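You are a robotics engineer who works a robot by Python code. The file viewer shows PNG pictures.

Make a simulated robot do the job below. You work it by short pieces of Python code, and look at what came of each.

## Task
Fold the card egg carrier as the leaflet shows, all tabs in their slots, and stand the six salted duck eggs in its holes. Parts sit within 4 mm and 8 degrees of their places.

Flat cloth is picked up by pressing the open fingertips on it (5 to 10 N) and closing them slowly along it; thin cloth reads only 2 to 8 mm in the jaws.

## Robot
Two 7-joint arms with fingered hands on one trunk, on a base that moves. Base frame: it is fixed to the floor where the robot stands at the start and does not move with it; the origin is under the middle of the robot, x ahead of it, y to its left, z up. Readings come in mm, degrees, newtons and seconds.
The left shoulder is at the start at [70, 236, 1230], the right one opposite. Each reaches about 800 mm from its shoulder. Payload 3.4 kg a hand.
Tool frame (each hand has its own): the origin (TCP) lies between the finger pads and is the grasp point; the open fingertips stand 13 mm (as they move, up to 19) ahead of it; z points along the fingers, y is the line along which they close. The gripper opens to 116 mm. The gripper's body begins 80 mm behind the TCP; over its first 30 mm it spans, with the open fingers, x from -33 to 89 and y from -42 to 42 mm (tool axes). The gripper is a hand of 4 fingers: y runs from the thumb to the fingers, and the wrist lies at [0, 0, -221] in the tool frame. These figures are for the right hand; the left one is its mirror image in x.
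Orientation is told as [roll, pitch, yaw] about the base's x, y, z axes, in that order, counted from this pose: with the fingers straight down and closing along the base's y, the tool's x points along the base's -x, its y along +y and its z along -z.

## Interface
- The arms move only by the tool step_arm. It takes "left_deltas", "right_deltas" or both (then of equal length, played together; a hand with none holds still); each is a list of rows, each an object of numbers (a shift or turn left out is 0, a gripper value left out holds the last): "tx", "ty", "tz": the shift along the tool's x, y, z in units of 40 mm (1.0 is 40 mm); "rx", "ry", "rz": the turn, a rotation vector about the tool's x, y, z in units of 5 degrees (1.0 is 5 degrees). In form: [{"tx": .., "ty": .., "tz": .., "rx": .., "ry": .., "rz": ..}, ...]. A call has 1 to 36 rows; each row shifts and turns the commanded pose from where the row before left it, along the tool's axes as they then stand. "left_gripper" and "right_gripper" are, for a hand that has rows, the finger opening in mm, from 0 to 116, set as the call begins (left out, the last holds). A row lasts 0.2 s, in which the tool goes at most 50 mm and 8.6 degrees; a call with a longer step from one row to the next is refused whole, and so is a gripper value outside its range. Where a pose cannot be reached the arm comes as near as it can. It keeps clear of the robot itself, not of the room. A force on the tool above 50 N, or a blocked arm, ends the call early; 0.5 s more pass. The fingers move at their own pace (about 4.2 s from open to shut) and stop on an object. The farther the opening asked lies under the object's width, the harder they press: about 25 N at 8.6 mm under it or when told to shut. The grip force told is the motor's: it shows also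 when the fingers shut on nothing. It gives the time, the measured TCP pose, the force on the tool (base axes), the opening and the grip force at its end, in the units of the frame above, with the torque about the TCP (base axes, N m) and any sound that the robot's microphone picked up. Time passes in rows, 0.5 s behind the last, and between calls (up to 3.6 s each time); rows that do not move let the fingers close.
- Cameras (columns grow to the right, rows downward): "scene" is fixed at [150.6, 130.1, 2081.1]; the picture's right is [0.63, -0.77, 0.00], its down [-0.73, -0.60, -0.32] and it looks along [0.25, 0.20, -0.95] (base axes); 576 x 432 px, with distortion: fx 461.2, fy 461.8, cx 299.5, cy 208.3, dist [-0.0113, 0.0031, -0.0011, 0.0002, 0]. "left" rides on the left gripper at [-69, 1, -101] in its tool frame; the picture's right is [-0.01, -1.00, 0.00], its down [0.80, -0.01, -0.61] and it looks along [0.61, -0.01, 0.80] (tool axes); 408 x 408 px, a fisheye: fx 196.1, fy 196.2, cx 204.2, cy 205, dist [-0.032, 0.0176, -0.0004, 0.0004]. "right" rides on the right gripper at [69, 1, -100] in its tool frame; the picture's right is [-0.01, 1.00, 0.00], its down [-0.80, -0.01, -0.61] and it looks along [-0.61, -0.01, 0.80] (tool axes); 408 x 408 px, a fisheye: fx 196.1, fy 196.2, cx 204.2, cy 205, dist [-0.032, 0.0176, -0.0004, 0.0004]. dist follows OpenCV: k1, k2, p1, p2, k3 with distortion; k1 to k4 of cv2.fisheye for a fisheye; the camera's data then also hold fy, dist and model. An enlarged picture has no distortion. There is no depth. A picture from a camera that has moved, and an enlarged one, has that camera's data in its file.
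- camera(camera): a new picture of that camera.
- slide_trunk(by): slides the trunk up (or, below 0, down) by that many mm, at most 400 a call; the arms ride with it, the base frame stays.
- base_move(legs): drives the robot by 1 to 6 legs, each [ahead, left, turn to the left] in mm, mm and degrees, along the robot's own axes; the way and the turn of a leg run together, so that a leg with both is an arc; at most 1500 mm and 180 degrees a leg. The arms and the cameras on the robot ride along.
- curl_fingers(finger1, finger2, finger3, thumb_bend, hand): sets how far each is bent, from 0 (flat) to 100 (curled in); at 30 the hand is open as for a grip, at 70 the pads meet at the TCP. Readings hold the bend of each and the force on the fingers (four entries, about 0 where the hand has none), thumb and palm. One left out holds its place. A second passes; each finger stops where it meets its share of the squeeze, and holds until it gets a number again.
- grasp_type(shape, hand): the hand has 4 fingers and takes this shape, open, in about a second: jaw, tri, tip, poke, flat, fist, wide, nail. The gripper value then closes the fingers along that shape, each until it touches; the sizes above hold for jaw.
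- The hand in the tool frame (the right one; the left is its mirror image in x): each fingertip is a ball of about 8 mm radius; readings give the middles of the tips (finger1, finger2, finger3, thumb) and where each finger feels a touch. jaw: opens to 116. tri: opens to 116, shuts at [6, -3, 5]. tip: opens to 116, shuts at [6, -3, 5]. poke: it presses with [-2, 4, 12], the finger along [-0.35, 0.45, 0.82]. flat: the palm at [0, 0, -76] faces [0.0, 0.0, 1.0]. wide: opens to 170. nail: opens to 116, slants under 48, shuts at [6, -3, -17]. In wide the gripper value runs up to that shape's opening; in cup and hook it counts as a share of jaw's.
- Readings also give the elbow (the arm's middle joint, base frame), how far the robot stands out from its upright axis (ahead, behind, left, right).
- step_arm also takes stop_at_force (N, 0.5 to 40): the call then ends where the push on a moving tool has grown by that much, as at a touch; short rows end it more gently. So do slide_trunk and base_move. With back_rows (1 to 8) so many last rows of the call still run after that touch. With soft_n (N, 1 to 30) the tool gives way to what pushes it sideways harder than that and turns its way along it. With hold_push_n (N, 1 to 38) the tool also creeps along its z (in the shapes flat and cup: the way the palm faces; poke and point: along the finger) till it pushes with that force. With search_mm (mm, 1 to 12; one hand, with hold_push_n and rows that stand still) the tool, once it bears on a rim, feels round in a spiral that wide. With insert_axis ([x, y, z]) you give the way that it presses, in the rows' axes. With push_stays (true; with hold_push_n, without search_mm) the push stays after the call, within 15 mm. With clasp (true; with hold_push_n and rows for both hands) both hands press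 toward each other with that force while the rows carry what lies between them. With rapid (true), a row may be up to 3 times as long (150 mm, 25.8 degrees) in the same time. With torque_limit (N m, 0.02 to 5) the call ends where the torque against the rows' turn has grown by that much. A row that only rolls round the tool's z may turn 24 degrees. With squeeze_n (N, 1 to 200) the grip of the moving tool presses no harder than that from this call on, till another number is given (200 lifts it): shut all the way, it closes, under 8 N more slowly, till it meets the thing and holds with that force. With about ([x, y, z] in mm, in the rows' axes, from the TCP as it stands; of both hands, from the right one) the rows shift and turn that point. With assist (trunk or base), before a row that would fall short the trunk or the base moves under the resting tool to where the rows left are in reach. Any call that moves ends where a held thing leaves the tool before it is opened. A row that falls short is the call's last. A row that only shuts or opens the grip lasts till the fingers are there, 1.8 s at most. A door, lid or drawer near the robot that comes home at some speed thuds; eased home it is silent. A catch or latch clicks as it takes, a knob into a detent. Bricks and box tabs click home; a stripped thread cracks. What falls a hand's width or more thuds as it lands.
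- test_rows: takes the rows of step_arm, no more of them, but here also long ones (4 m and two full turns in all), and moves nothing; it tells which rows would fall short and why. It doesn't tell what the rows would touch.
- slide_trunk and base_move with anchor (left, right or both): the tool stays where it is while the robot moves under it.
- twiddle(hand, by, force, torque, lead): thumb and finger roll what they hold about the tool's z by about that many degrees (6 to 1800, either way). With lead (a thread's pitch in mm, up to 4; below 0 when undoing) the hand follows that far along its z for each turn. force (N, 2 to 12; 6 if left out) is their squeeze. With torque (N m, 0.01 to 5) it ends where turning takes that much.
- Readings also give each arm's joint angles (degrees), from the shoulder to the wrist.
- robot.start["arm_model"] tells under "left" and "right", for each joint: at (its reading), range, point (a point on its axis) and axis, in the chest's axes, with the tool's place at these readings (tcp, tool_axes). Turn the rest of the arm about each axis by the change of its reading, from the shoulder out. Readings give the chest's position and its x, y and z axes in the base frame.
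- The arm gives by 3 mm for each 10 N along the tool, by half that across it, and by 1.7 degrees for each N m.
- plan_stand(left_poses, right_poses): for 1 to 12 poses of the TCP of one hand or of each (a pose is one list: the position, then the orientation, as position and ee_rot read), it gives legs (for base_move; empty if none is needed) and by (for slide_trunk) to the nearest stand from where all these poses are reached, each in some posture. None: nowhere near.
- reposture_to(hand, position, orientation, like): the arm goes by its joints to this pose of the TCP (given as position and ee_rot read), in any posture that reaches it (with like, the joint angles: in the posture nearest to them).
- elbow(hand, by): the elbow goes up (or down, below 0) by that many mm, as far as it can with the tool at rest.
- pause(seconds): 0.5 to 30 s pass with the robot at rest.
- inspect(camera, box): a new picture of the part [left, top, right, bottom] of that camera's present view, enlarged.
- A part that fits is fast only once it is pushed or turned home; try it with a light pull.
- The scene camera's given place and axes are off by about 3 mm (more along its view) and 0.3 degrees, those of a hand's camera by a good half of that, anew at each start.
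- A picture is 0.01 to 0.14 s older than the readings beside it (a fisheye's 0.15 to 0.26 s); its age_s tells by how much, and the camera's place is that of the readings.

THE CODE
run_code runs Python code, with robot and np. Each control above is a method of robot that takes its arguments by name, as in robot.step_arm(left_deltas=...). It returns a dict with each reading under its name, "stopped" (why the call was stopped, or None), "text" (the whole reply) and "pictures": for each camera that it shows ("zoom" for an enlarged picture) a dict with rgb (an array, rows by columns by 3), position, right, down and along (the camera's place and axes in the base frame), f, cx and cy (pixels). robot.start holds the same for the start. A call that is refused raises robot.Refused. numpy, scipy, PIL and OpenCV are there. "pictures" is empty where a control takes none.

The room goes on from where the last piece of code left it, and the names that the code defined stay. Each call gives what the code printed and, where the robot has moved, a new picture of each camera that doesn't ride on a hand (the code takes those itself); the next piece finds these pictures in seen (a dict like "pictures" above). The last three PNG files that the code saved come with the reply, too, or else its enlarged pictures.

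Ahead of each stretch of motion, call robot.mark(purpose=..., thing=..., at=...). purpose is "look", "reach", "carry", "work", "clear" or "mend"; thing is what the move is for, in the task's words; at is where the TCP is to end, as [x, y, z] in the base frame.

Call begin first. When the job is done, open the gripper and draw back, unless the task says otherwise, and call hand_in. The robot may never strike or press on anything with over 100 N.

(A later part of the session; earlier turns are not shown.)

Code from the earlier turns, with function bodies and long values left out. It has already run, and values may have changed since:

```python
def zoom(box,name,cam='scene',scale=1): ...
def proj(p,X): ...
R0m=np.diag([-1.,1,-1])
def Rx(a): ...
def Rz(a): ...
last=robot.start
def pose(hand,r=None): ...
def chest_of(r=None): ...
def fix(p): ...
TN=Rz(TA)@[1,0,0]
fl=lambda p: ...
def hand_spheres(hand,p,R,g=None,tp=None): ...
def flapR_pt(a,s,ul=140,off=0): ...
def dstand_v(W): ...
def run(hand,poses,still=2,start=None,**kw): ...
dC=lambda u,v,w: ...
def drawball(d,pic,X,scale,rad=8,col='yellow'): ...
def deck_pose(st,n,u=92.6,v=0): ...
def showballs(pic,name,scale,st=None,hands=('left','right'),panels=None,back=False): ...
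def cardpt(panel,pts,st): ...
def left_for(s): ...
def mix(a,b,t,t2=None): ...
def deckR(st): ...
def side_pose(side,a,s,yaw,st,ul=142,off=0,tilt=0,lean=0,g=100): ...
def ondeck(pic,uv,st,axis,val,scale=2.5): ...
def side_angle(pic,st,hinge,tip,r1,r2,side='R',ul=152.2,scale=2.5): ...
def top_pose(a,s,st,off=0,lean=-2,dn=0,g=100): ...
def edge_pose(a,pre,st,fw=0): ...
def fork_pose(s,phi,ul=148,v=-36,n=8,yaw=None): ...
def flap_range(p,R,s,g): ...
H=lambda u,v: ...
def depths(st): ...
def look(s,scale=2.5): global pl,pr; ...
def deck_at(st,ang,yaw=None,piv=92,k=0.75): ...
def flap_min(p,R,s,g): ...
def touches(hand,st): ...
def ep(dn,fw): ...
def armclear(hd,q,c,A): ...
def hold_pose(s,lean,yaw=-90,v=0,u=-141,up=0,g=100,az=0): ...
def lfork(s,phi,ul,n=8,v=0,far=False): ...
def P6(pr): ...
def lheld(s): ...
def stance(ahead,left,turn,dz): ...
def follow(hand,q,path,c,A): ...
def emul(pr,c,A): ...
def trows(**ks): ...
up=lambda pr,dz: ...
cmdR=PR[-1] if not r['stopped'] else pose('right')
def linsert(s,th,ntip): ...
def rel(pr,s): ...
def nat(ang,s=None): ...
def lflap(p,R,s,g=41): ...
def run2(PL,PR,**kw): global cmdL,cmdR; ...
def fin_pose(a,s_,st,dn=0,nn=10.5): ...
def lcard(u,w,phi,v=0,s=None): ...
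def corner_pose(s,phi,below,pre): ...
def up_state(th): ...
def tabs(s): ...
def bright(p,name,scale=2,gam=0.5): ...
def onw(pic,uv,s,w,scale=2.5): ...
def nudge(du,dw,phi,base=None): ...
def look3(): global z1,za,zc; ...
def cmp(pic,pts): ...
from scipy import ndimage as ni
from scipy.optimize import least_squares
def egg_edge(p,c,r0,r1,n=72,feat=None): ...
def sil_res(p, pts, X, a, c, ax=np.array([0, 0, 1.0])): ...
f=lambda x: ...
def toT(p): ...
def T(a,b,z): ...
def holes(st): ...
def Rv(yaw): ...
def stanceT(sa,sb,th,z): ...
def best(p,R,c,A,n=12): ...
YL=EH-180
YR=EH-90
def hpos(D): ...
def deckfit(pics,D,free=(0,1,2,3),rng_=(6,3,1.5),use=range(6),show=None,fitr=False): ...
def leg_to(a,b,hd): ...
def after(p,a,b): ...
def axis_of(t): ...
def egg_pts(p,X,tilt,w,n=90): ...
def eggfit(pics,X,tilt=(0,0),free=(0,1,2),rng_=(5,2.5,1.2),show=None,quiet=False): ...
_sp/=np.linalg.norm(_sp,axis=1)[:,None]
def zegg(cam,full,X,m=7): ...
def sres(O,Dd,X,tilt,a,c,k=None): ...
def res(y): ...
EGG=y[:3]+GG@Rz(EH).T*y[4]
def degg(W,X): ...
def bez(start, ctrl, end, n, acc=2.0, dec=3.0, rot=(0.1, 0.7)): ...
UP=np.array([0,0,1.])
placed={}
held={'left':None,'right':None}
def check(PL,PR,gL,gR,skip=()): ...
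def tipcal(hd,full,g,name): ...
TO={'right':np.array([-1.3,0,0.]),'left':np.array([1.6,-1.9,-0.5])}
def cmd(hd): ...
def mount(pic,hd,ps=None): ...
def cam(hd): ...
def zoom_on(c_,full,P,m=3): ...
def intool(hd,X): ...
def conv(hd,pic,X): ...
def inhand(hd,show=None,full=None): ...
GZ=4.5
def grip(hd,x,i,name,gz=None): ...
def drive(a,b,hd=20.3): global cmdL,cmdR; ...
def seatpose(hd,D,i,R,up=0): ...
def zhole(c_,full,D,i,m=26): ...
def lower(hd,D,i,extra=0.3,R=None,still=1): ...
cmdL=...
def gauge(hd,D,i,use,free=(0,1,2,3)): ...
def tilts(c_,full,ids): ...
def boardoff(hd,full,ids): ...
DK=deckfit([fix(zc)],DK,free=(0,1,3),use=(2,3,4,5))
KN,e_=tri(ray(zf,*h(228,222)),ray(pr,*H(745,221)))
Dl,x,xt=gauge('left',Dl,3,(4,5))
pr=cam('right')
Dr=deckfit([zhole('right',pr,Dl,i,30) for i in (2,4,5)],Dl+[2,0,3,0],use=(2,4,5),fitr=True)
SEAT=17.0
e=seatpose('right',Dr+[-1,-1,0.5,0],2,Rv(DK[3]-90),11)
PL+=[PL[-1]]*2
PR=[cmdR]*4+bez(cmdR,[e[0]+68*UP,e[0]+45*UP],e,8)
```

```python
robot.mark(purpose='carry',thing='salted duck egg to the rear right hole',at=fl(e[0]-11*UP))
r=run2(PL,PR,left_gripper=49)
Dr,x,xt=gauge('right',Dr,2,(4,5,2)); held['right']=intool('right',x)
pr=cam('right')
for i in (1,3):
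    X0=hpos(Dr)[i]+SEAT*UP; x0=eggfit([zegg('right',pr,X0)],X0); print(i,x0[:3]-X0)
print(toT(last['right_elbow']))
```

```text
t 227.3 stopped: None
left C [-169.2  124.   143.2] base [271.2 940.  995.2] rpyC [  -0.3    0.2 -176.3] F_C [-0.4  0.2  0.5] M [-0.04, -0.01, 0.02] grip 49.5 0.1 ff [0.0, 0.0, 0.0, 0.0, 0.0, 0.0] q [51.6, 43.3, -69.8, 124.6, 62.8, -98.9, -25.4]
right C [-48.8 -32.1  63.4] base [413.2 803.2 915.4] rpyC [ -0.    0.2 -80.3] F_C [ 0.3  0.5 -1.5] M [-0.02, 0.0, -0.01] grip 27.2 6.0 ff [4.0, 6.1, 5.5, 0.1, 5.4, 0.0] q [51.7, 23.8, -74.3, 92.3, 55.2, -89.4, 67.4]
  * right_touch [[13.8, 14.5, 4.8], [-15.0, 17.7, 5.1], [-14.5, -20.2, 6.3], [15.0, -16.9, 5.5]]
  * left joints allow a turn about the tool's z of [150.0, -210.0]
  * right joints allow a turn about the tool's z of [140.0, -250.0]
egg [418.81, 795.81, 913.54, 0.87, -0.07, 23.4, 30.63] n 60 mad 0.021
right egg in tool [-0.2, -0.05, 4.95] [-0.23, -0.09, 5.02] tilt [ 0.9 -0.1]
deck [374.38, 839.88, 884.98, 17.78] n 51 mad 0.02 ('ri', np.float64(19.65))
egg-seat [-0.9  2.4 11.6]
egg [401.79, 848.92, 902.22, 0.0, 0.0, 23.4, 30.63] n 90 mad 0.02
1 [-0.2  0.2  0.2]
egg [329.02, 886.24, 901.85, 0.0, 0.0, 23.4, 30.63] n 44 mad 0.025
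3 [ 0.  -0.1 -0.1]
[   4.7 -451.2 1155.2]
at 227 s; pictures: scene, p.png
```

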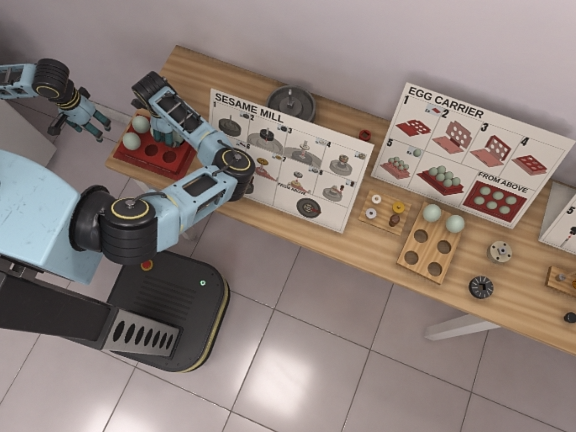

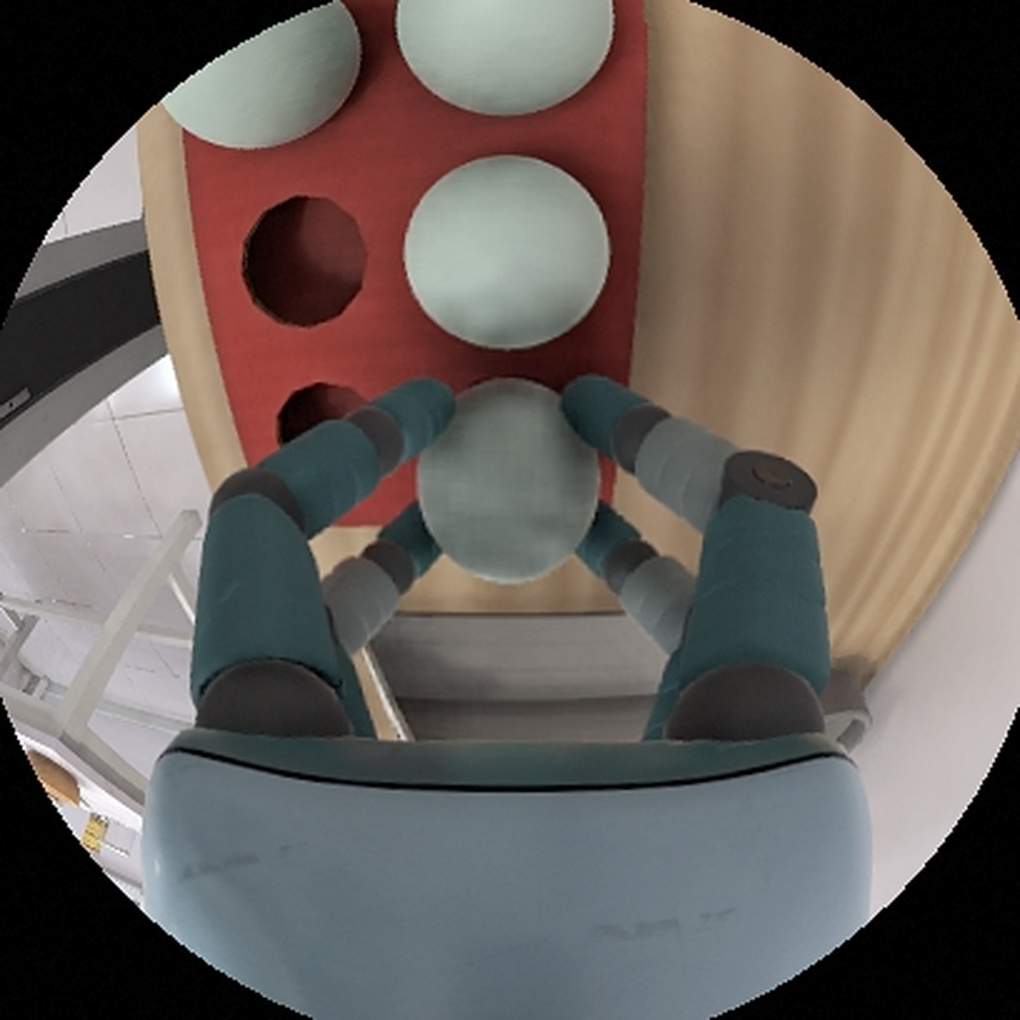

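```python
r=lower('right',Dr,2,extra=0.3,still=2); fz=r['right_mean force'][2]
Dr,x,xt=gauge('right',Dr,2,(4,5)); err=x[:3]-hpos(Dr)[2]-SEAT*UP
assert fz>-0.2 and np.hypot(*err[:2])<0.8 and err[2]<1.0 and np.hypot(*xt[3:5])<3
for i in (0,1,2,3): placed[i]=hpos(Dr)[i]+SEAT*UP
held['right']=None
PR=[cmdR]*3+bez(cmdR,[cmdR[0]+55*UP,cmdR[0]+85*UP],(T(42,-205,995),Rv(YR)),8,acc=2.5,dec=1.5,rot=(0.35,0.9))
check(None,PR,49,50)
robot.mark(purpose='clear',thing='salted duck egg in the rear right hole',at=fl(PR[-1][0]))
r=run2(None,PR,right_gripper=52)
pr=cam('right'); bright(pr,'pr.png',2.5,0.8)
tilts('right',pr,(0,1,2,3))
```

```text
move [  0.9  -2.4 -11.9]
t 228.9 stopped: None
left C [-169.5  124.4  143.1] base [270.9 940.3 995.1] rpyC [  -0.3    0.2 -176.3] F_C [ 0.3  0.4 -0.7] M [0.02, -0.01, 0.0] grip 49.5 0.1 ff [0.0, 0.0, 0.0, 0.0, 0.1, 0.0] q [51.6, 43.2, -69.8, 124.5, 62.9, -98.8, -25.4]
right C [-47.4 -37.1  51.4] base [415.3 798.5 903.4] rpyC [  0.    0.3 -80.2] F_C [-1.1  1.7  1. ] M [0.06, 0.02, 0.04] grip 27.3 5.9 ff [4.5, 5.3, 5.3, 0.0, 6.5, 0.0] q [50.8, 23.9, -74.7, 91.0, 54.6, -87.8, 66.4]
  * left_mean force [-0.22, 0.34, 0.05]
  * right_mean force [-1.33, 0.96, 1.53]
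  * right_touch [[14.2, 15.5, 4.8], [-13.6, 17.9, 4.3], [-14.8, -19.1, 5.9], [14.9, -17.0, 6.3]]
  * right joints allow a turn about the tool's z of [140.0, -240.0]
egg [419.43, 793.38, 901.94, 0.02, 0.66, 23.4, 30.63] n 55 mad 0.02
right egg in tool [-0.03, -0.38, 4.68] [-0.12, -0.39, 4.68] tilt [0.  0.7]
deck [374.22, 839.34, 884.29, 17.69] n 50 mad 0.02 ('ri', np.float64(19.65))
egg-seat [-0.1  0.7  0.7]
left margin 17.6 err 0.0 stand 246 arm 350 {} steps [0. 0. 0. 0. 0. 0. 0. 0. 0. 0. 0.]
right margin 20.0 err 0.0 stand 54 arm 107 {'h1': 19.1, 'h2': 5.9} steps [ 0.   0.   0.   5.3 16.  26.5 26.2 26.5 26.6 26.6  8.9]
hands [75, 75, 75, 74, 72, 71, 69, 65, 62, 65, 67]
t 232.4 stopped: None
left C [-169.2  123.8  143.1] base [271.3 939.8 995.1] rpyC [  -0.3    0.2 -176.3] F_C [-0.3  0.3  0.7] M [0.03, 0.01, 0.03] grip 49.5 0.1 ff [0.0, 0.0, 0.0, 0.1, 0.1, 0.1] q [51.5, 43.2, -69.9, 124.4, 62.8, -98.7, -25.5]
right C [-145.4  -72.8  138.7] base [323.6 748.8 990.7] rpyC [  0.1   0.3 -86.1] F_C [0.  0.8 0.6] M [-0.02, 0.0, -0.02] grip 52.6 0.1 ff [0.0, 0.0, 0.0, 0.0, 0.0, 0.0] q [49.1, 34.1, -71.1, 123.9, 58.5, -102.3, 89.8]
  * right joints allow a turn about the tool's z of [90.0, -270.0]
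right 0 egg [380.83, 903.08, 900.98, 0.71, 0.81, 23.4, 30.63] n 68 mad 0.023
right 1 egg [398.35, 847.89, 901.56, 0.73, 0.55, 23.4, 30.63] n 90 mad 0.017
right 2 egg [415.8, 792.8, 902.17, 0.59, 0.57, 23.4, 30.63] n 84 mad 0.022
right 3 egg [325.84, 885.57, 901.28, 0.78, 1.01, 23.4, 30.63] n 69 mad 0.016
at 232 s; pictures: scene, p.png, pr.png
```

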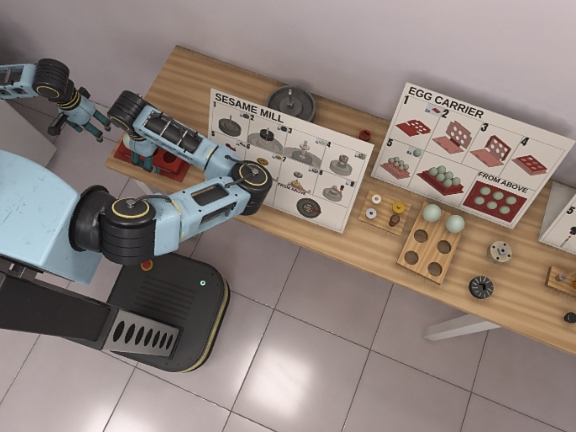

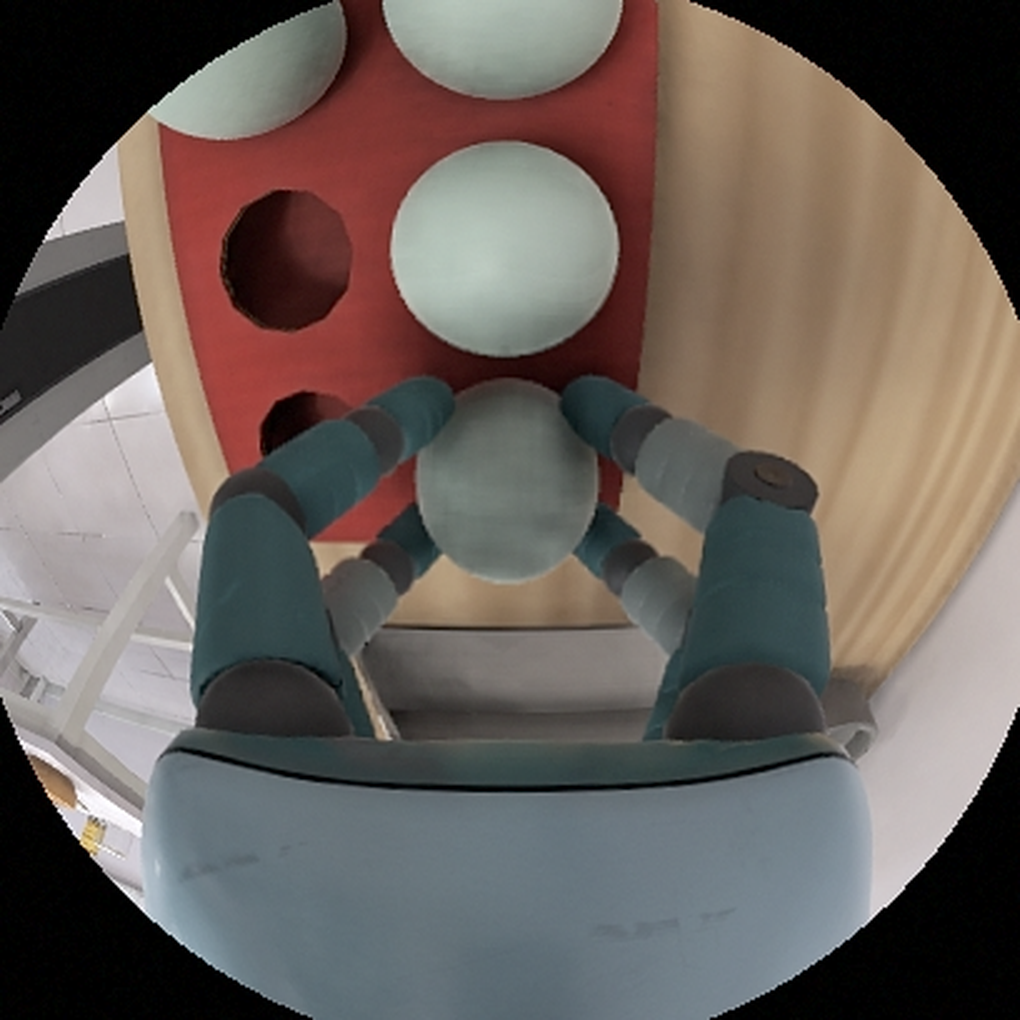

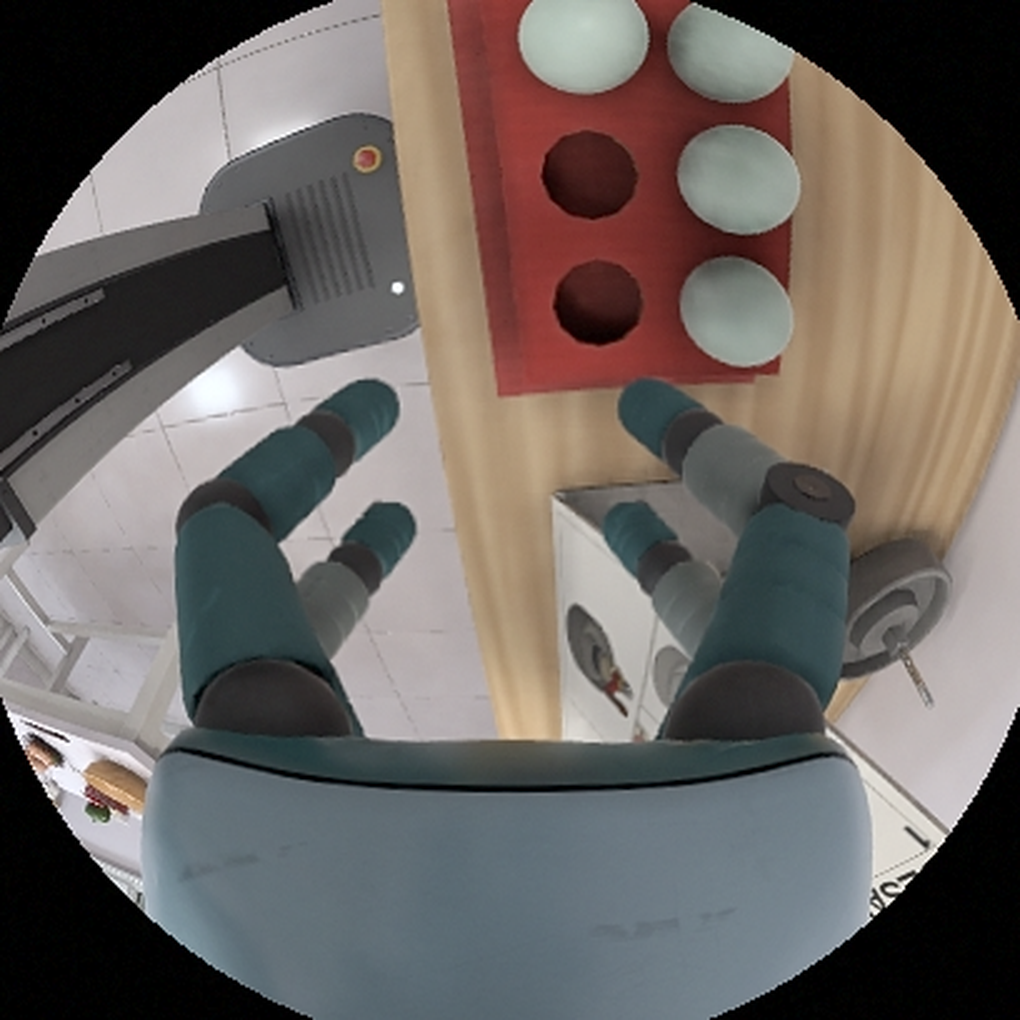

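```python
for lean in (0,6,10,14):
    for gz in (4.5,7,9):
        R=Rz(-90)@Rx(lean)@R0m; p=-R@[0,0,gz]; o=[]
        for g in (28,40):
            W,rad,nm=hand_spheres('right',p,R,g); o.append([round(float((degg(W,np.array(X))-rad).min()),1) for X in ([0,0,0],[58.1,0,0],[0,58.1,0])])
        tz=[(p+R@[19,s*22,5])[2] for s in (1,-1)]
        lift=min((degg(W+k*UP,np.zeros(3))-rad).min() for k in range(0,30,2))
        print(lean,gz,o,'tips z',np.array(tz),'wrist x',round((p+R@[0,0,-221])[0]),'lift',round(lift,1))
c,A=chest_of(); x0,y0,h0=last['robot x, y, heading']
for a_,b_ in ((-297,-905),(-297,-935)):
    cc=c+T(a_,b_,0)-[x0,y0,0]
    print([round(np.linalg.norm(EGG[i]+225*UP-(cc+A@[67.7,s*236.5,0]))) for i,s in ((2,1),(5,-1))])
```

```text
0 4.5 [[-2.4, 4.2, 13.4], [2.4, 1.1, 16.6]] tips z [-0.5 -0.5] wrist x 0 lift 2.4
0 7 [[-2.2, 5.2, 13.6], [2.6, 2.0, 16.8]] tips z [2. 2.] wrist x 0 lift 2.6
0 9 [[-1.9, 6.2, 13.7], [2.8, 2.7, 16.9]] tips z [4. 4.] wrist x 0 lift 2.8
6 4.5 [[-2.5, 7.0, 13.3], [2.2, 3.4, 16.5]] tips z [ 1.8 -2.8] wrist x -24 lift 2.2
6 7 [[-2.3, 8.2, 13.5], [2.4, 4.3, 16.7]] tips z [ 4.3 -0.3] wrist x -24 lift 2.4
6 9 [[-2.0, 9.0, 13.7], [2.7, 5.1, 16.9]] tips z [6.3 1.7] wrist x -24 lift 2.7
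10 4.5 [[-2.7, 8.6, 13.2], [2.0, 4.6, 16.4]] tips z [ 3.3 -4.3] wrist x -39 lift 1.9
10 7 [[-2.4, 9.7, 13.4], [2.3, 5.5, 16.6]] tips z [ 5.8 -1.9] wrist x -40 lift 2.3
10 9 [[-2.1, 10.6, 13.6], [2.6, 6.3, 16.8]] tips z [7.8 0.1] wrist x -40 lift 2.6
14 4.5 [[-2.9, 9.9, 13.1], [1.8, 5.4, 16.2]] tips z [ 4.8 -5.8] wrist x -55 lift 1.6
14 7 [[-2.5, 11.0, 13.3], [2.1, 6.4, 16.5]] tips z [ 7.3 -3.4] wrist x -55 lift 2.1
14 9 [[-2.2, 11.9, 13.6], [2.5, 7.2, 16.7]] tips z [ 9.2 -1.4] wrist x -56 lift 2.5
[561, 476]
[548, 486]
at 232 s; pictures: none, as the robot has not moved
```

```python
robot.mark(purpose='reach',thing='salted duck eggs',at=after(cmdR[0],-299,-930))
r=drive(-299,-930,last['robot x, y, heading'][2])
pl=cam('left'); pr=cam('right'); bright(pr,'pr.png',2.5,0.8)
oR=boardoff('right',pr,(2,5)); print(cmdR[0]-pose('right')[0],cmdL[0]-pose('left')[0])
zc=zoom([108,105,208,192],'z1.png','scene',2); DK=deckfit([fix(zc)],DK,free=(0,1,3),use=(4,5))
```

```text
stand clearance 46
t 236.8 stopped: None
left C [ -58.5 -649.4  142.5] base [494.1 191.1 994.5] rpyC [  -0.2    0.1 -176.8] F_C [ 0.4 -0.4  1. ] M [-0.01, -0.01, 0.02] grip 49.5 0.1 ff [0.0, 0.1, 0.0, 0.1, 0.0, 0.1] q [51.6, 43.2, -69.9, 124.4, 62.7, -98.7, -25.5]
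right C [ -34.3 -843.1  139.3] base [546.4   3.1 991.3] rpyC [ -0.    0.2 -86.2] F_C [0.4 0.6 0. ] M [-0.02, -0.02, 0.03] grip 52.6 0.1 ff [0.0, 0.0, 0.0, 0.1, 0.1, 0.1] q [49.1, 34.0, -71.0, 123.9, 58.7, -102.4, 89.9]
robot [-304.9 -935.2    0. ] 21.5 L [  39.  -785.2  995. ] R [  36.3 -985.2  995. ]
egg [692.24, 98.45, 890.6, 0.0, 0.0, 23.4, 30.63] n 87 mad 0.04
egg [706.13, 32.25, 891.19, 0.0, 0.0, 23.4, 30.63] n 82 mad 0.042
right [[ 1.3 -5.9  3.5]
 [ 1.  -5.8  4.1]]
[-0.5 -6.3  3.7] [-3.1 -1.9  0.5]
deck [370.21, 847.04, 881.43, 17.96] n 72 mad 0.05
at 237 s; pictures: scene, pr.png, z1.png
```

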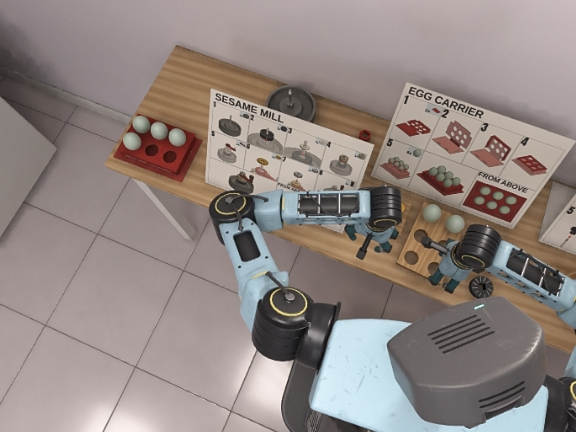

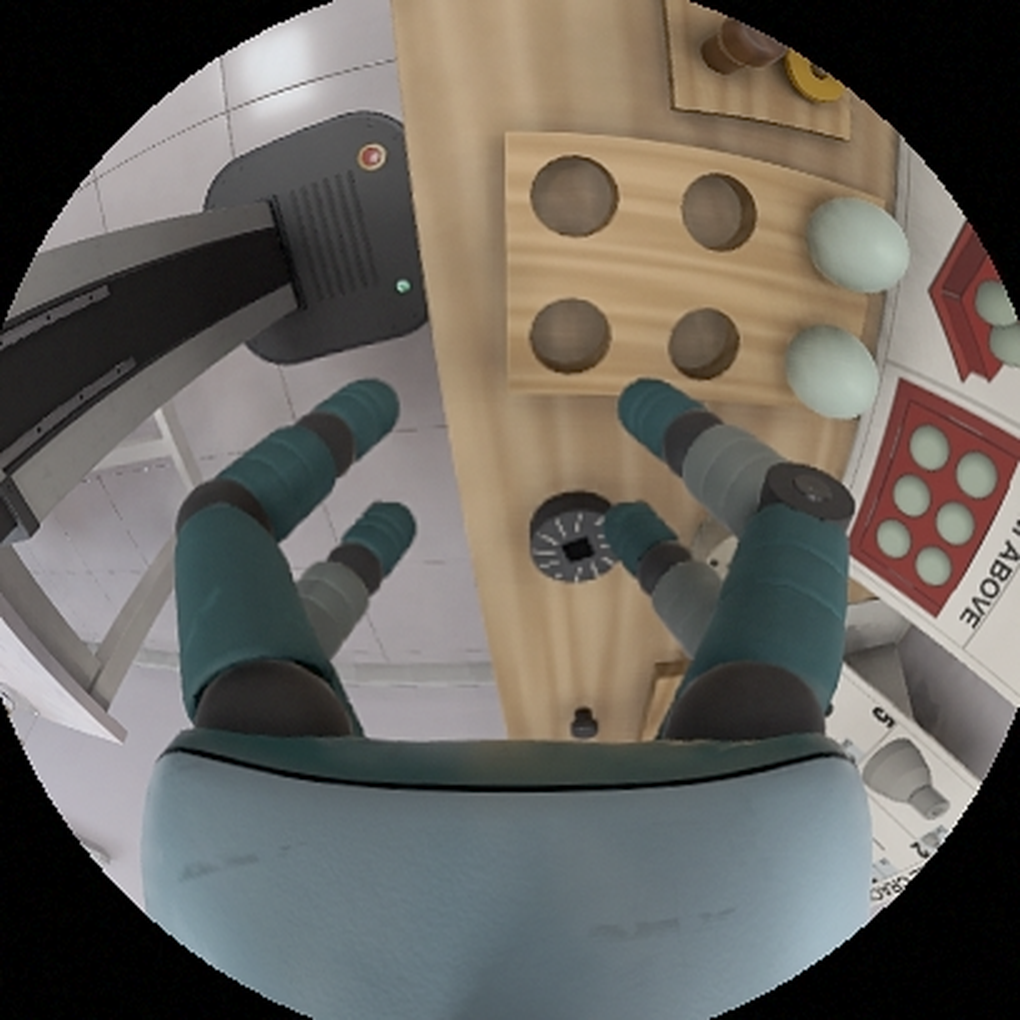

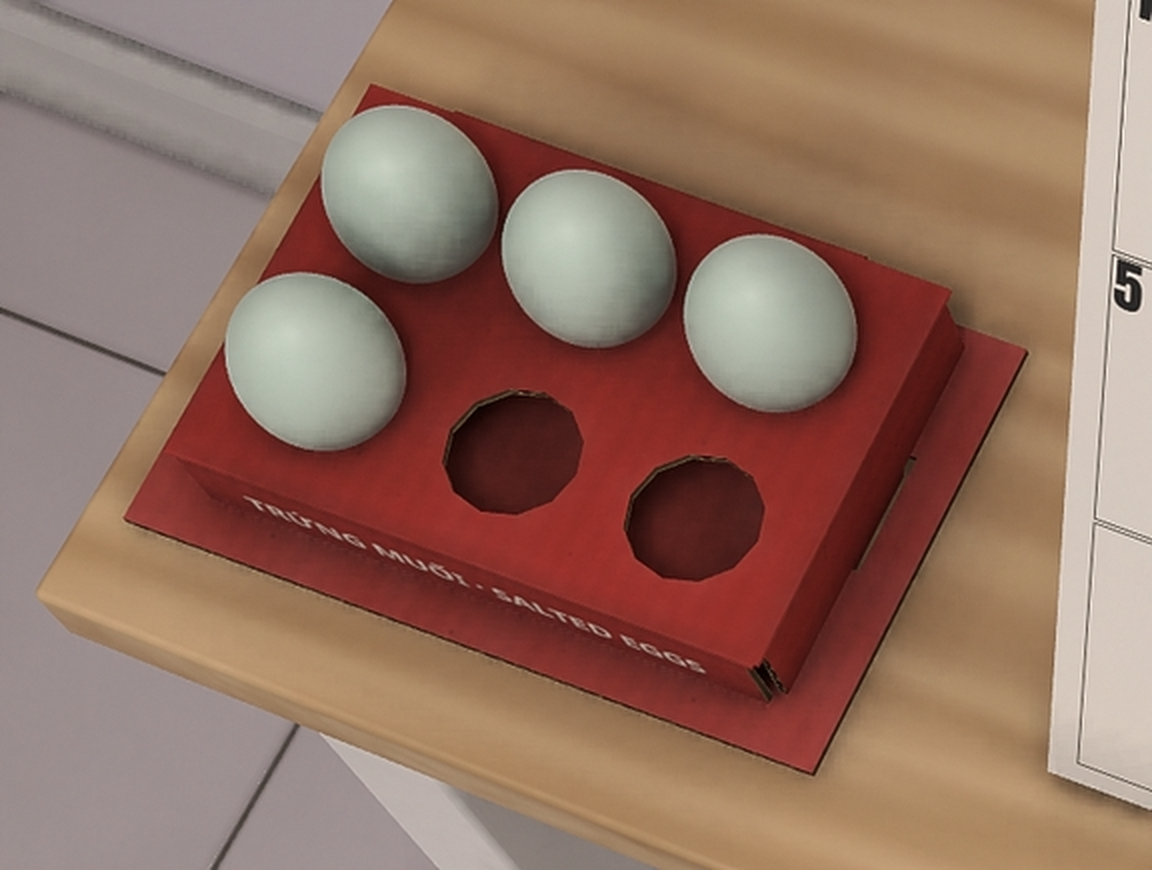

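```python
LEAN=8
Rg=Rz(YR)@Rx(LEAN)@R0m
gp=EGG[5]+[3.0,-5.6,4.0]-Rg@(TO['right']+[0,0,7])
PR=bez(cmdR,[gp+95*UP-15*TN,gp+65*UP],(gp,Rg),10)
check(None,PR,49,52)
def dstand2(W): q=toT(W); return (261-q[...,0])*0.866+(q[...,2]-853)*0.5
w=min((dstand2(W)-rad).min() for W,rad,_ in (hand_spheres('right',*q,52) for q in PR)); print('leaflet',w); assert w>20
robot.mark(purpose='reach',thing='fifth salted duck egg',at=fl(gp))
r=run2(None,PR)
x,xt=inhand('right','z1.png')
pl=cam('left'); bright(pl,'pl.png',2.5,0.8)
```

```text
left margin 17.5 err 0.0 stand 68 arm 210 {} steps [0. 0. 0. 0. 0. 0. 0. 0. 0. 0.]
right margin 14.2 err 0.0 stand 186 arm 278 {'e5': 3.3} steps [ 7.4 22.3 29.7 29.7 29.7 29.6 29.3 24.7 14.9  5. ]
hands [67, 70, 79, 92, 106, 120, 130, 135, 137, 138]
leaflet 35.65804670352992
t 239.3 stopped: None
left C [ -58.3 -650.   142.6] base [494.3 190.6 994.6] rpyC [  -0.3    0.1 -176.8] F_C [-1.  -0.1  0. ] M [0.0, -0.05, 0.01] grip 49.5 0.1 ff [0.0, 0.0, 0.0, 0.0, 0.0, 0.0] q [51.6, 43.3, -69.9, 124.6, 62.8, -98.8, -25.4]
right C [ 130.9 -831.5   42.3] base [708.1  38.8 894.3] rpyC [  7.7   0.2 -86. ] F_C [-0.5  0.1 -0.6] M [-0.02, -0.02, -0.02] grip 52.6 0.1 ff [0.1, 0.0, 0.0, 0.0, 0.0, 0.0] q [51.7, 25.8, -73.9, 84.8, 49.2, -81.2, 65.5]
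  * right joints allow a turn about the tool's z of [140.0, -250.0]
egg [705.79, 30.71, 889.51, -0.35, 0.14, 23.4, 30.63] n 86 mad 0.027
right egg in tool [-0.59, -2.79, 8.55] [-0.56, -2.79, 8.49] tilt [-0.3  0.1]
at 239 s; pictures: scene, z1.png, pl.png
```

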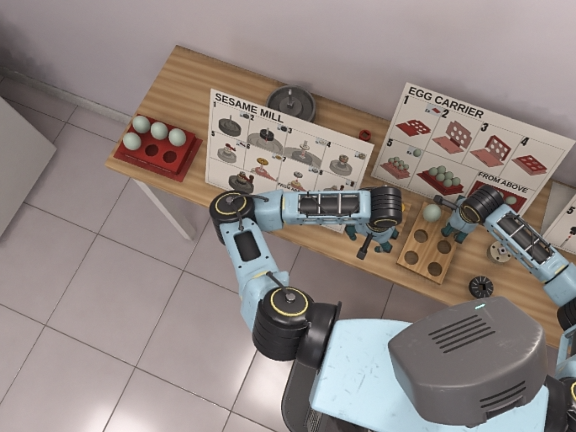

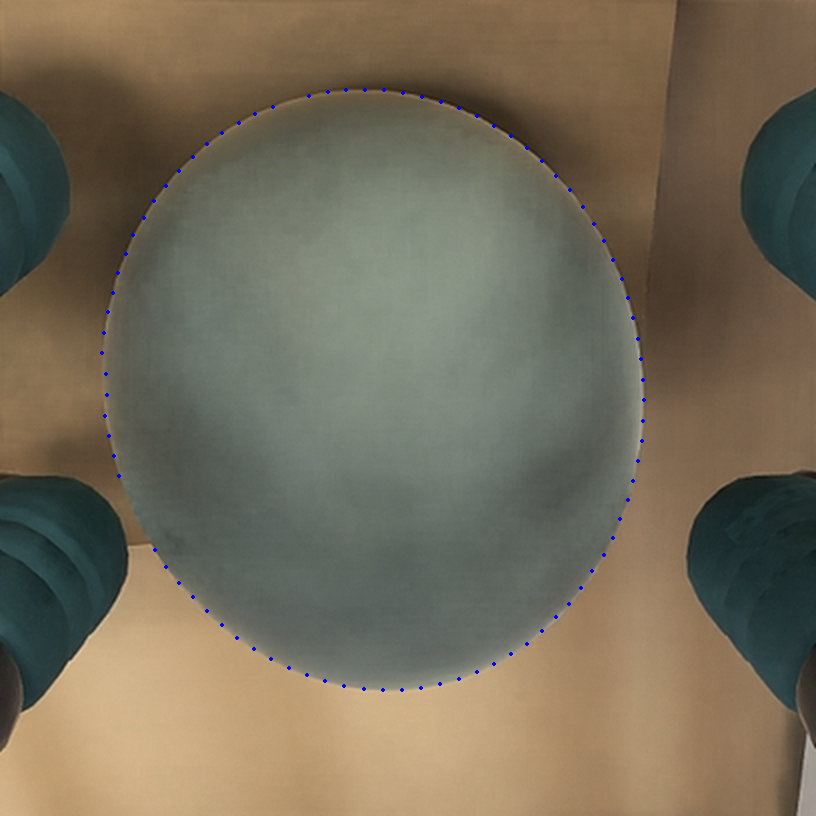

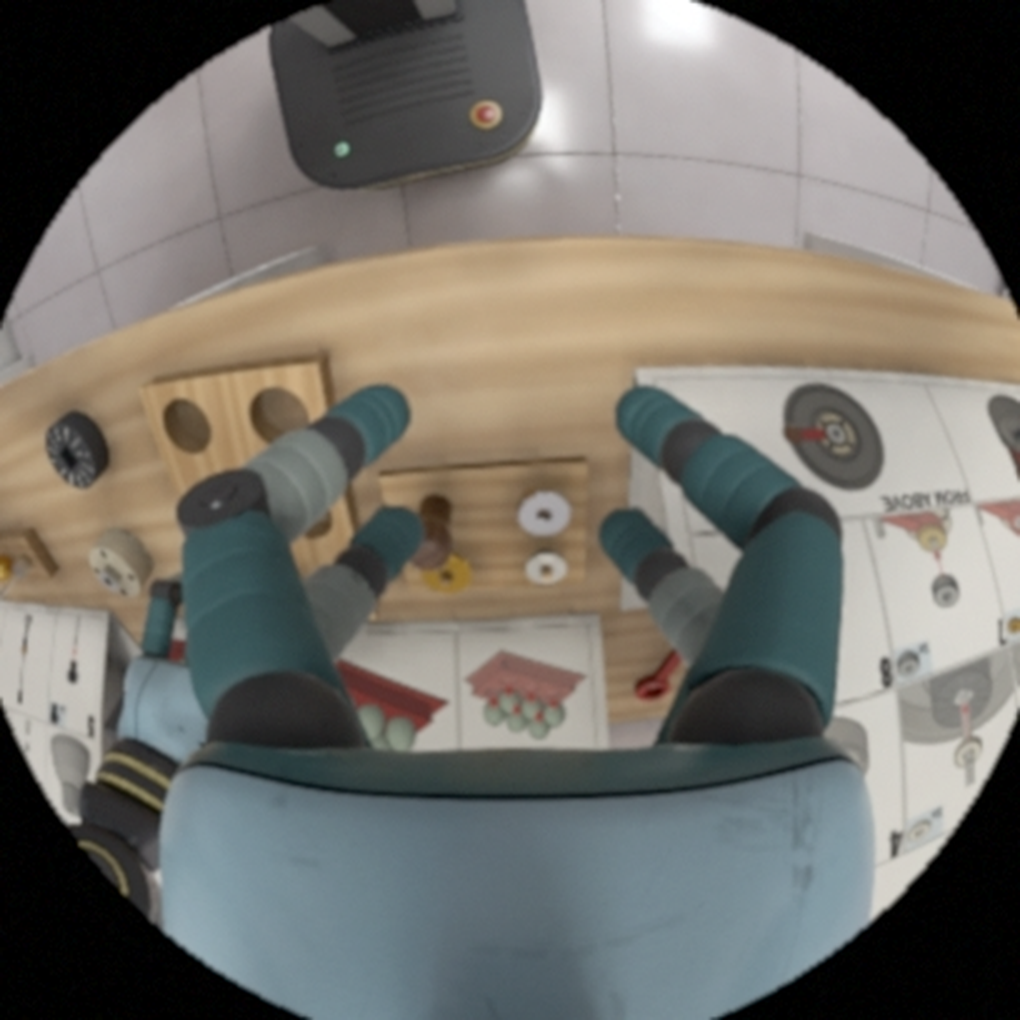

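```python
ok=grip('right',x,5,'fifth salted duck egg',gz=7); print(ok)
pl=cam('left')
def boardhole(hd,full,i,z=866):
    zh=zoom_on(hd,full,np.r_[EGG[i][:2],z]+_sp*[28,28,0],0); a=ni.gaussian_filter(np.asarray(zh['rgb']).astype(float).sum(2),1); pts=[]
    for t in np.linspace(0,2*np.pi,60,endpoint=False):
        rr=np.arange(13,26,0.05); X=np.r_[EGG[i][:2],z]+np.outer(rr,[np.cos(t),np.sin(t),0]); uv=proj(zh,X)
        s_=ni.map_coordinates(a,[uv[:,1],uv[:,0]],order=1,mode='nearest'); pts.append(X[np.argmax(np.gradient(ni.gaussian_filter1d(s_,3)))][:2])
    pts=np.array(pts); s=least_squares(lambda y:np.linalg.norm(pts-y[:2],axis=1)-y[2],np.r_[EGG[i][:2],19.6],loss='cauchy',f_scale=0.3); print(i,s.x,s.x[:2]-EGG[i][:2],np.median(abs(s.fun)))
boardhole('left',pl,0); boardhole('left',pl,3)
gp=EGG[2]+[-1.5,-2,2.5]-Rv(YL)@TO['left']+GZ*UP
PR=bez(cmdR,[cmdR[0]+45*UP,cmdR[0]+85*UP],(T(40,-1115,995),Rv(YR)),10,acc=2.5,dec=2,rot=(0.25,0.9)); PR+=[PR[-1]]*4
PL=[cmdL]*3+bez(cmdL,[gp+108*UP,gp+78*UP],(gp,Rv(YL)),11)
check(PL,PR,54,30)
```

```text
corr [-1.2 -2.9  1.2]
t 240.7 stopped: None
left C [ -58.4 -650.   142.6] base [494.2 190.6 994.6] rpyC [  -0.3    0.1 -176.8] F_C [-1.   0.   0.7] M [0.03, 0.03, -0.01] grip 49.5 0.0 ff [0.1, 0.1, 0.0, 0.0, 0.0, 0.0] q [51.6, 43.2, -69.9, 124.6, 62.8, -98.8, -25.4]
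right C [ 126.8 -833.2   41. ] base [704.3  36.5 893. ] rpyC [  7.7   0.2 -86. ] F_C [-0.6 -0.1  0. ] M [0.0, 0.0, 0.0] grip 28.3 6.4 ff [2.6, 2.2, 2.6, 0.1, 2.8, 0.0] q [51.3, 26.4, -74.0, 85.9, 48.9, -81.2, 66.0]
  * left_mean force [-0.05, -0.17, -0.07]
  * right_mean force [-0.29, 0.01, -0.11]
  * right_touch [[14.0, 18.0, 4.6], [-13.3, 19.0, 4.7], [-14.6, -16.7, 5.3], [14.6, -15.8, 5.0]]
  * right joints allow a turn about the tool's z of [140.0, -250.0]
egg [706.89, 31.53, 890.18, 0.13, 0.61, 23.4, 30.63] n 78 mad 0.03
right egg in tool [1.16, 1.43, 6.89] [1.25, 1.42, 6.75] tilt [0.1 0.6]
True
0 [558.4  70.1  19.8] [-0.  -5.8] 0.0845948791242801
3 [573.1   2.6  19.7] [ 0.4 -7. ] 0.10398216618039591
left margin 17.7 err 0.0 stand 62 arm 154 {'e2': 5.6} steps [ 0.   0.   0.   8.3 25.  33.4 33.3 33.3 33.3 33.1 32.7 27.7 16.7  5.6]
right margin 8.9 err 0.0 stand 190 arm 280 {} steps [ 6.3 18.9 31.1 31.4 31.5 31.6 31.6 31.6 23.7  7.9  0.   0.   0.   0. ]
hands [135, 132, 128, 120, 101, 88, 90, 99, 118, 119, 123, 124, 122, 121]
at 241 s; pictures: scene, z1.png
```

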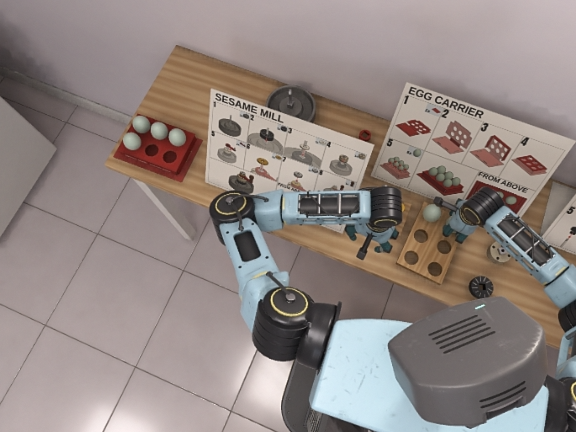

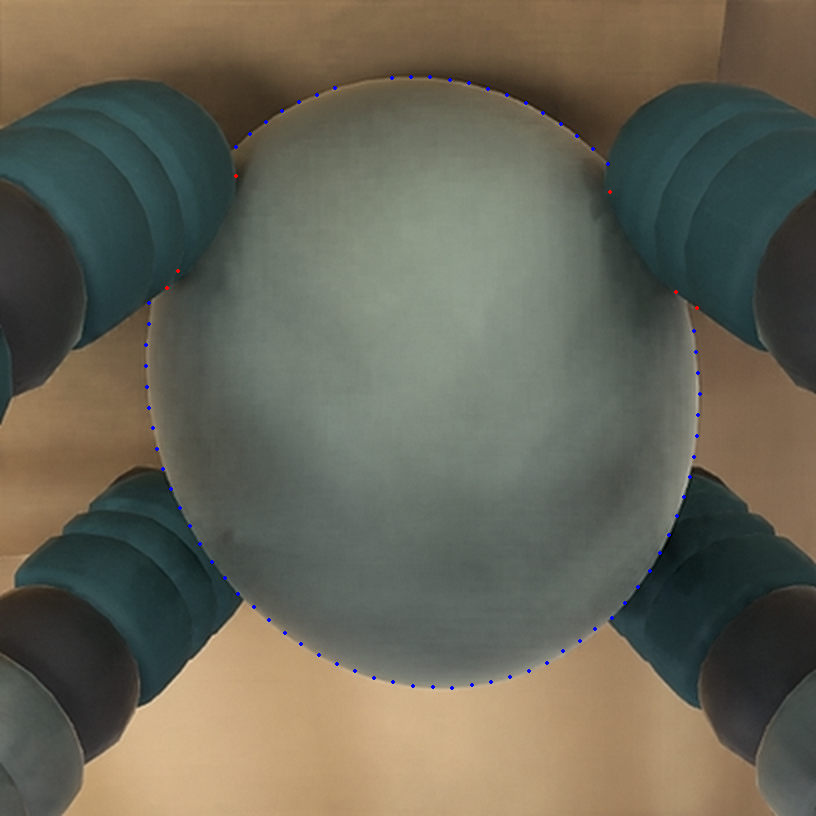

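```python
gp=EGG[2]+[-0.8,-4,2.5]-Rv(YL)@TO['left']+GZ*UP
PL=[cmdL]*2+bez(cmdL,[gp+108*UP,gp+78*UP],(gp,Rv(YL)),11); PR=PR[:13]
check(PL,PR,54,30)
w=min((dstand2(W)-rad).min() for W,rad,_ in (hand_spheres('left',*q,54) for q in PL)); k=min((np.linalg.norm(W-KN,axis=1)-rad).min()-14 for W,rad,_ in (hand_spheres('left',*q,54) for q in PL)); print(w,k); assert w>20 and k>15
robot.mark(purpose='reach',thing='sixth salted duck egg',at=fl(gp))
r=run2(PL,PR,left_gripper=54)
xr,xtr=inhand('right')
x,xt=inhand('left','z1.png')
```

```text
left margin 17.7 err 0.0 stand 62 arm 155 {'e2': 3.9} steps [ 0.   0.   8.4 25.1 33.5 33.5 33.5 33.5 33.3 32.9 27.9 16.8  5.6]
right margin 8.9 err 0.0 stand 190 arm 280 {} steps [ 6.3 18.9 31.1 31.4 31.5 31.6 31.6 31.6 23.7  7.9  0.   0.   0. ]
hands [135, 132, 120, 95, 72, 69, 75, 94, 110, 121, 123, 120, 120]
40.51869076280363 41.29418237776673
t 244.0 stopped: None
left C [ 127.4 -768.2   39. ] base [695.3 100.9 891. ] rpyC [  -0.4    0.  -176.7] F_C [-0.1  0.2  0.7] M [0.01, 0.0, 0.01] grip 53.8 0.0 ff [0.1, 0.0, 0.0, 0.0, 0.0, 0.0] q [58.7, -5.4, -75.9, 47.3, 55.5, -80.7, -47.9]
right C [ -13.4 -974.3  137.1] base [ 586.3 -123.6  989.1] rpyC [ -0.1   0.5 -86. ] F_C [-0.4  0.2 -1.1] M [0.0, 0.04, -0.02] grip 27.6 6.0 ff [4.7, 4.6, 5.5, 0.0, 5.3, 0.0] q [43.3, 64.5, -64.1, 134.9, 64.5, -90.4, 74.7]
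  * right_touch [[12.7, 17.9, 5.0], [-13.6, 18.0, 5.2], [-14.2, -17.3, 5.2], [13.6, -16.8, 5.6]]
  * left joints allow a turn about the tool's z of [120.0, -230.0]
  * right joints allow a turn about the tool's z of [100.0, -250.0]
egg [587.84, -125.32, 988.5, 7.9, 1.1, 23.4, 30.63] n 75 mad 0.045
right egg in tool [1.8, 1.9, 5.32] [0.9, 1.34, 6.5] tilt [7.9 1.1]
egg [686.95, 101.8, 889.28, 0.29, 0.51, 23.4, 30.63] n 89 mad 0.02
left egg in tool [-2.19, -2.36, 3.79] [-2.13, -2.36, 3.87] tilt [0.3 0.5]
at 244 s; pictures: scene, z1.png
```

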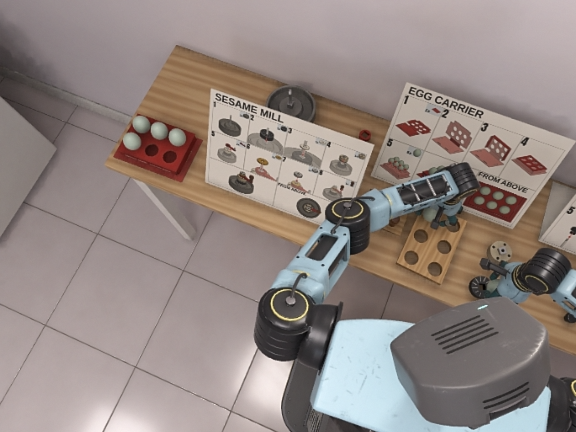

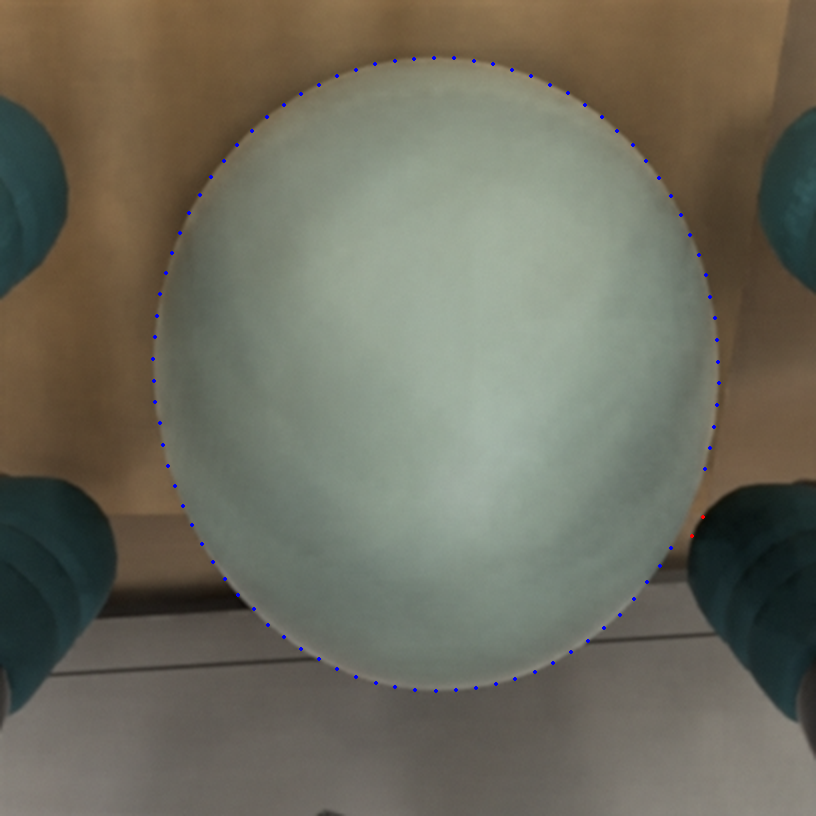

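```python
held['right']=intool('right',xtr)
ok=grip('left',x,2,'sixth salted duck egg'); print(ok); assert ok
PL=bez(cmdL,[cmdL[0]+45*UP,cmdL[0]+75*UP],(T(46,-912,990),Rv(YL)),8,acc=2.5,dec=1.5)
check(PL,None,30,30)
robot.mark(purpose='carry',thing='two salted duck eggs',at=fl(PL[-1][0]))
r=run2(PL,None)
assert r['stopped'] is None and r['left_grip_width']>24
robot.mark(purpose='carry',thing='two salted duck eggs',at=after(cmdL[0],-304,-192))
r=drive(-304,-192,last['robot x, y, heading'][2])
pl=cam('left'); bright(pl,'pl.png',2.5,0.8)
for hd in ('left','right'):
    x,xt=inhand(hd); held[hd]=intool(hd,xt)
print(cmdL[0]-pose('left')[0],cmdR[0]-pose('right')[0])
```

```text
corr [-2.9 -2.1  0.2]
t 245.3 stopped: None
left C [ 122.  -765.    38.1] base [689.5 103.2 890.1] rpyC [  -0.3    0.2 -176.6] F_C [ 0.2 -0.6  1.1] M [-0.02, 0.0, 0.0] grip 29.0 0.3 ff [1.5, 0.6, 0.6, 0.0, 0.5, 0.1] q [58.2, -3.7, -76.0, 50.4, 55.2, -81.3, -46.8]
right C [ -13.5 -974.2  137.1] base [ 586.2 -123.6  989.1] rpyC [ -0.1   0.5 -86. ] F_C [ 1.1 -0.4 -0.1] M [-0.02, 0.0, -0.06] grip 27.6 6.6 ff [4.7, 4.5, 5.5, 0.0, 5.3, 0.1] q [43.3, 64.5, -64.1, 134.9, 64.5, -90.4, 74.7]
  * left_mean force [0.31, -0.39, 0.14]
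  * left_touch [[-14.0, 17.0, 6.8], [13.7, 21.5, 5.7], [13.6, -20.4, 5.5], [-13.1, -14.9, 4.9]]
  * right_mean force [0.03, -0.02, -0.72]
  * right_touch [[13.7, 17.8, 5.4], [-13.3, 17.8, 4.6], [-14.2, -16.9, 5.6], [14.4, -17.3, 4.6]]
  * left joints allow a turn about the tool's z of [130.0, -230.0]
egg [688.49, 101.56, 888.61, 0.41, 0.74, 23.4, 30.63] n 80 mad 0.02
left egg in tool [2.09, 0.29, 4.19] [2.19, 0.31, 4.32] tilt [0.4 0.7]
False
Traceback (most recent call last):
  File "code191", line 2, in <module>
    ok=grip('left',x,2,'sixth salted duck egg'); print(ok); assert ok
                                                                   ^^
AssertionError
at 245 s; pictures: scene, z1.png
```

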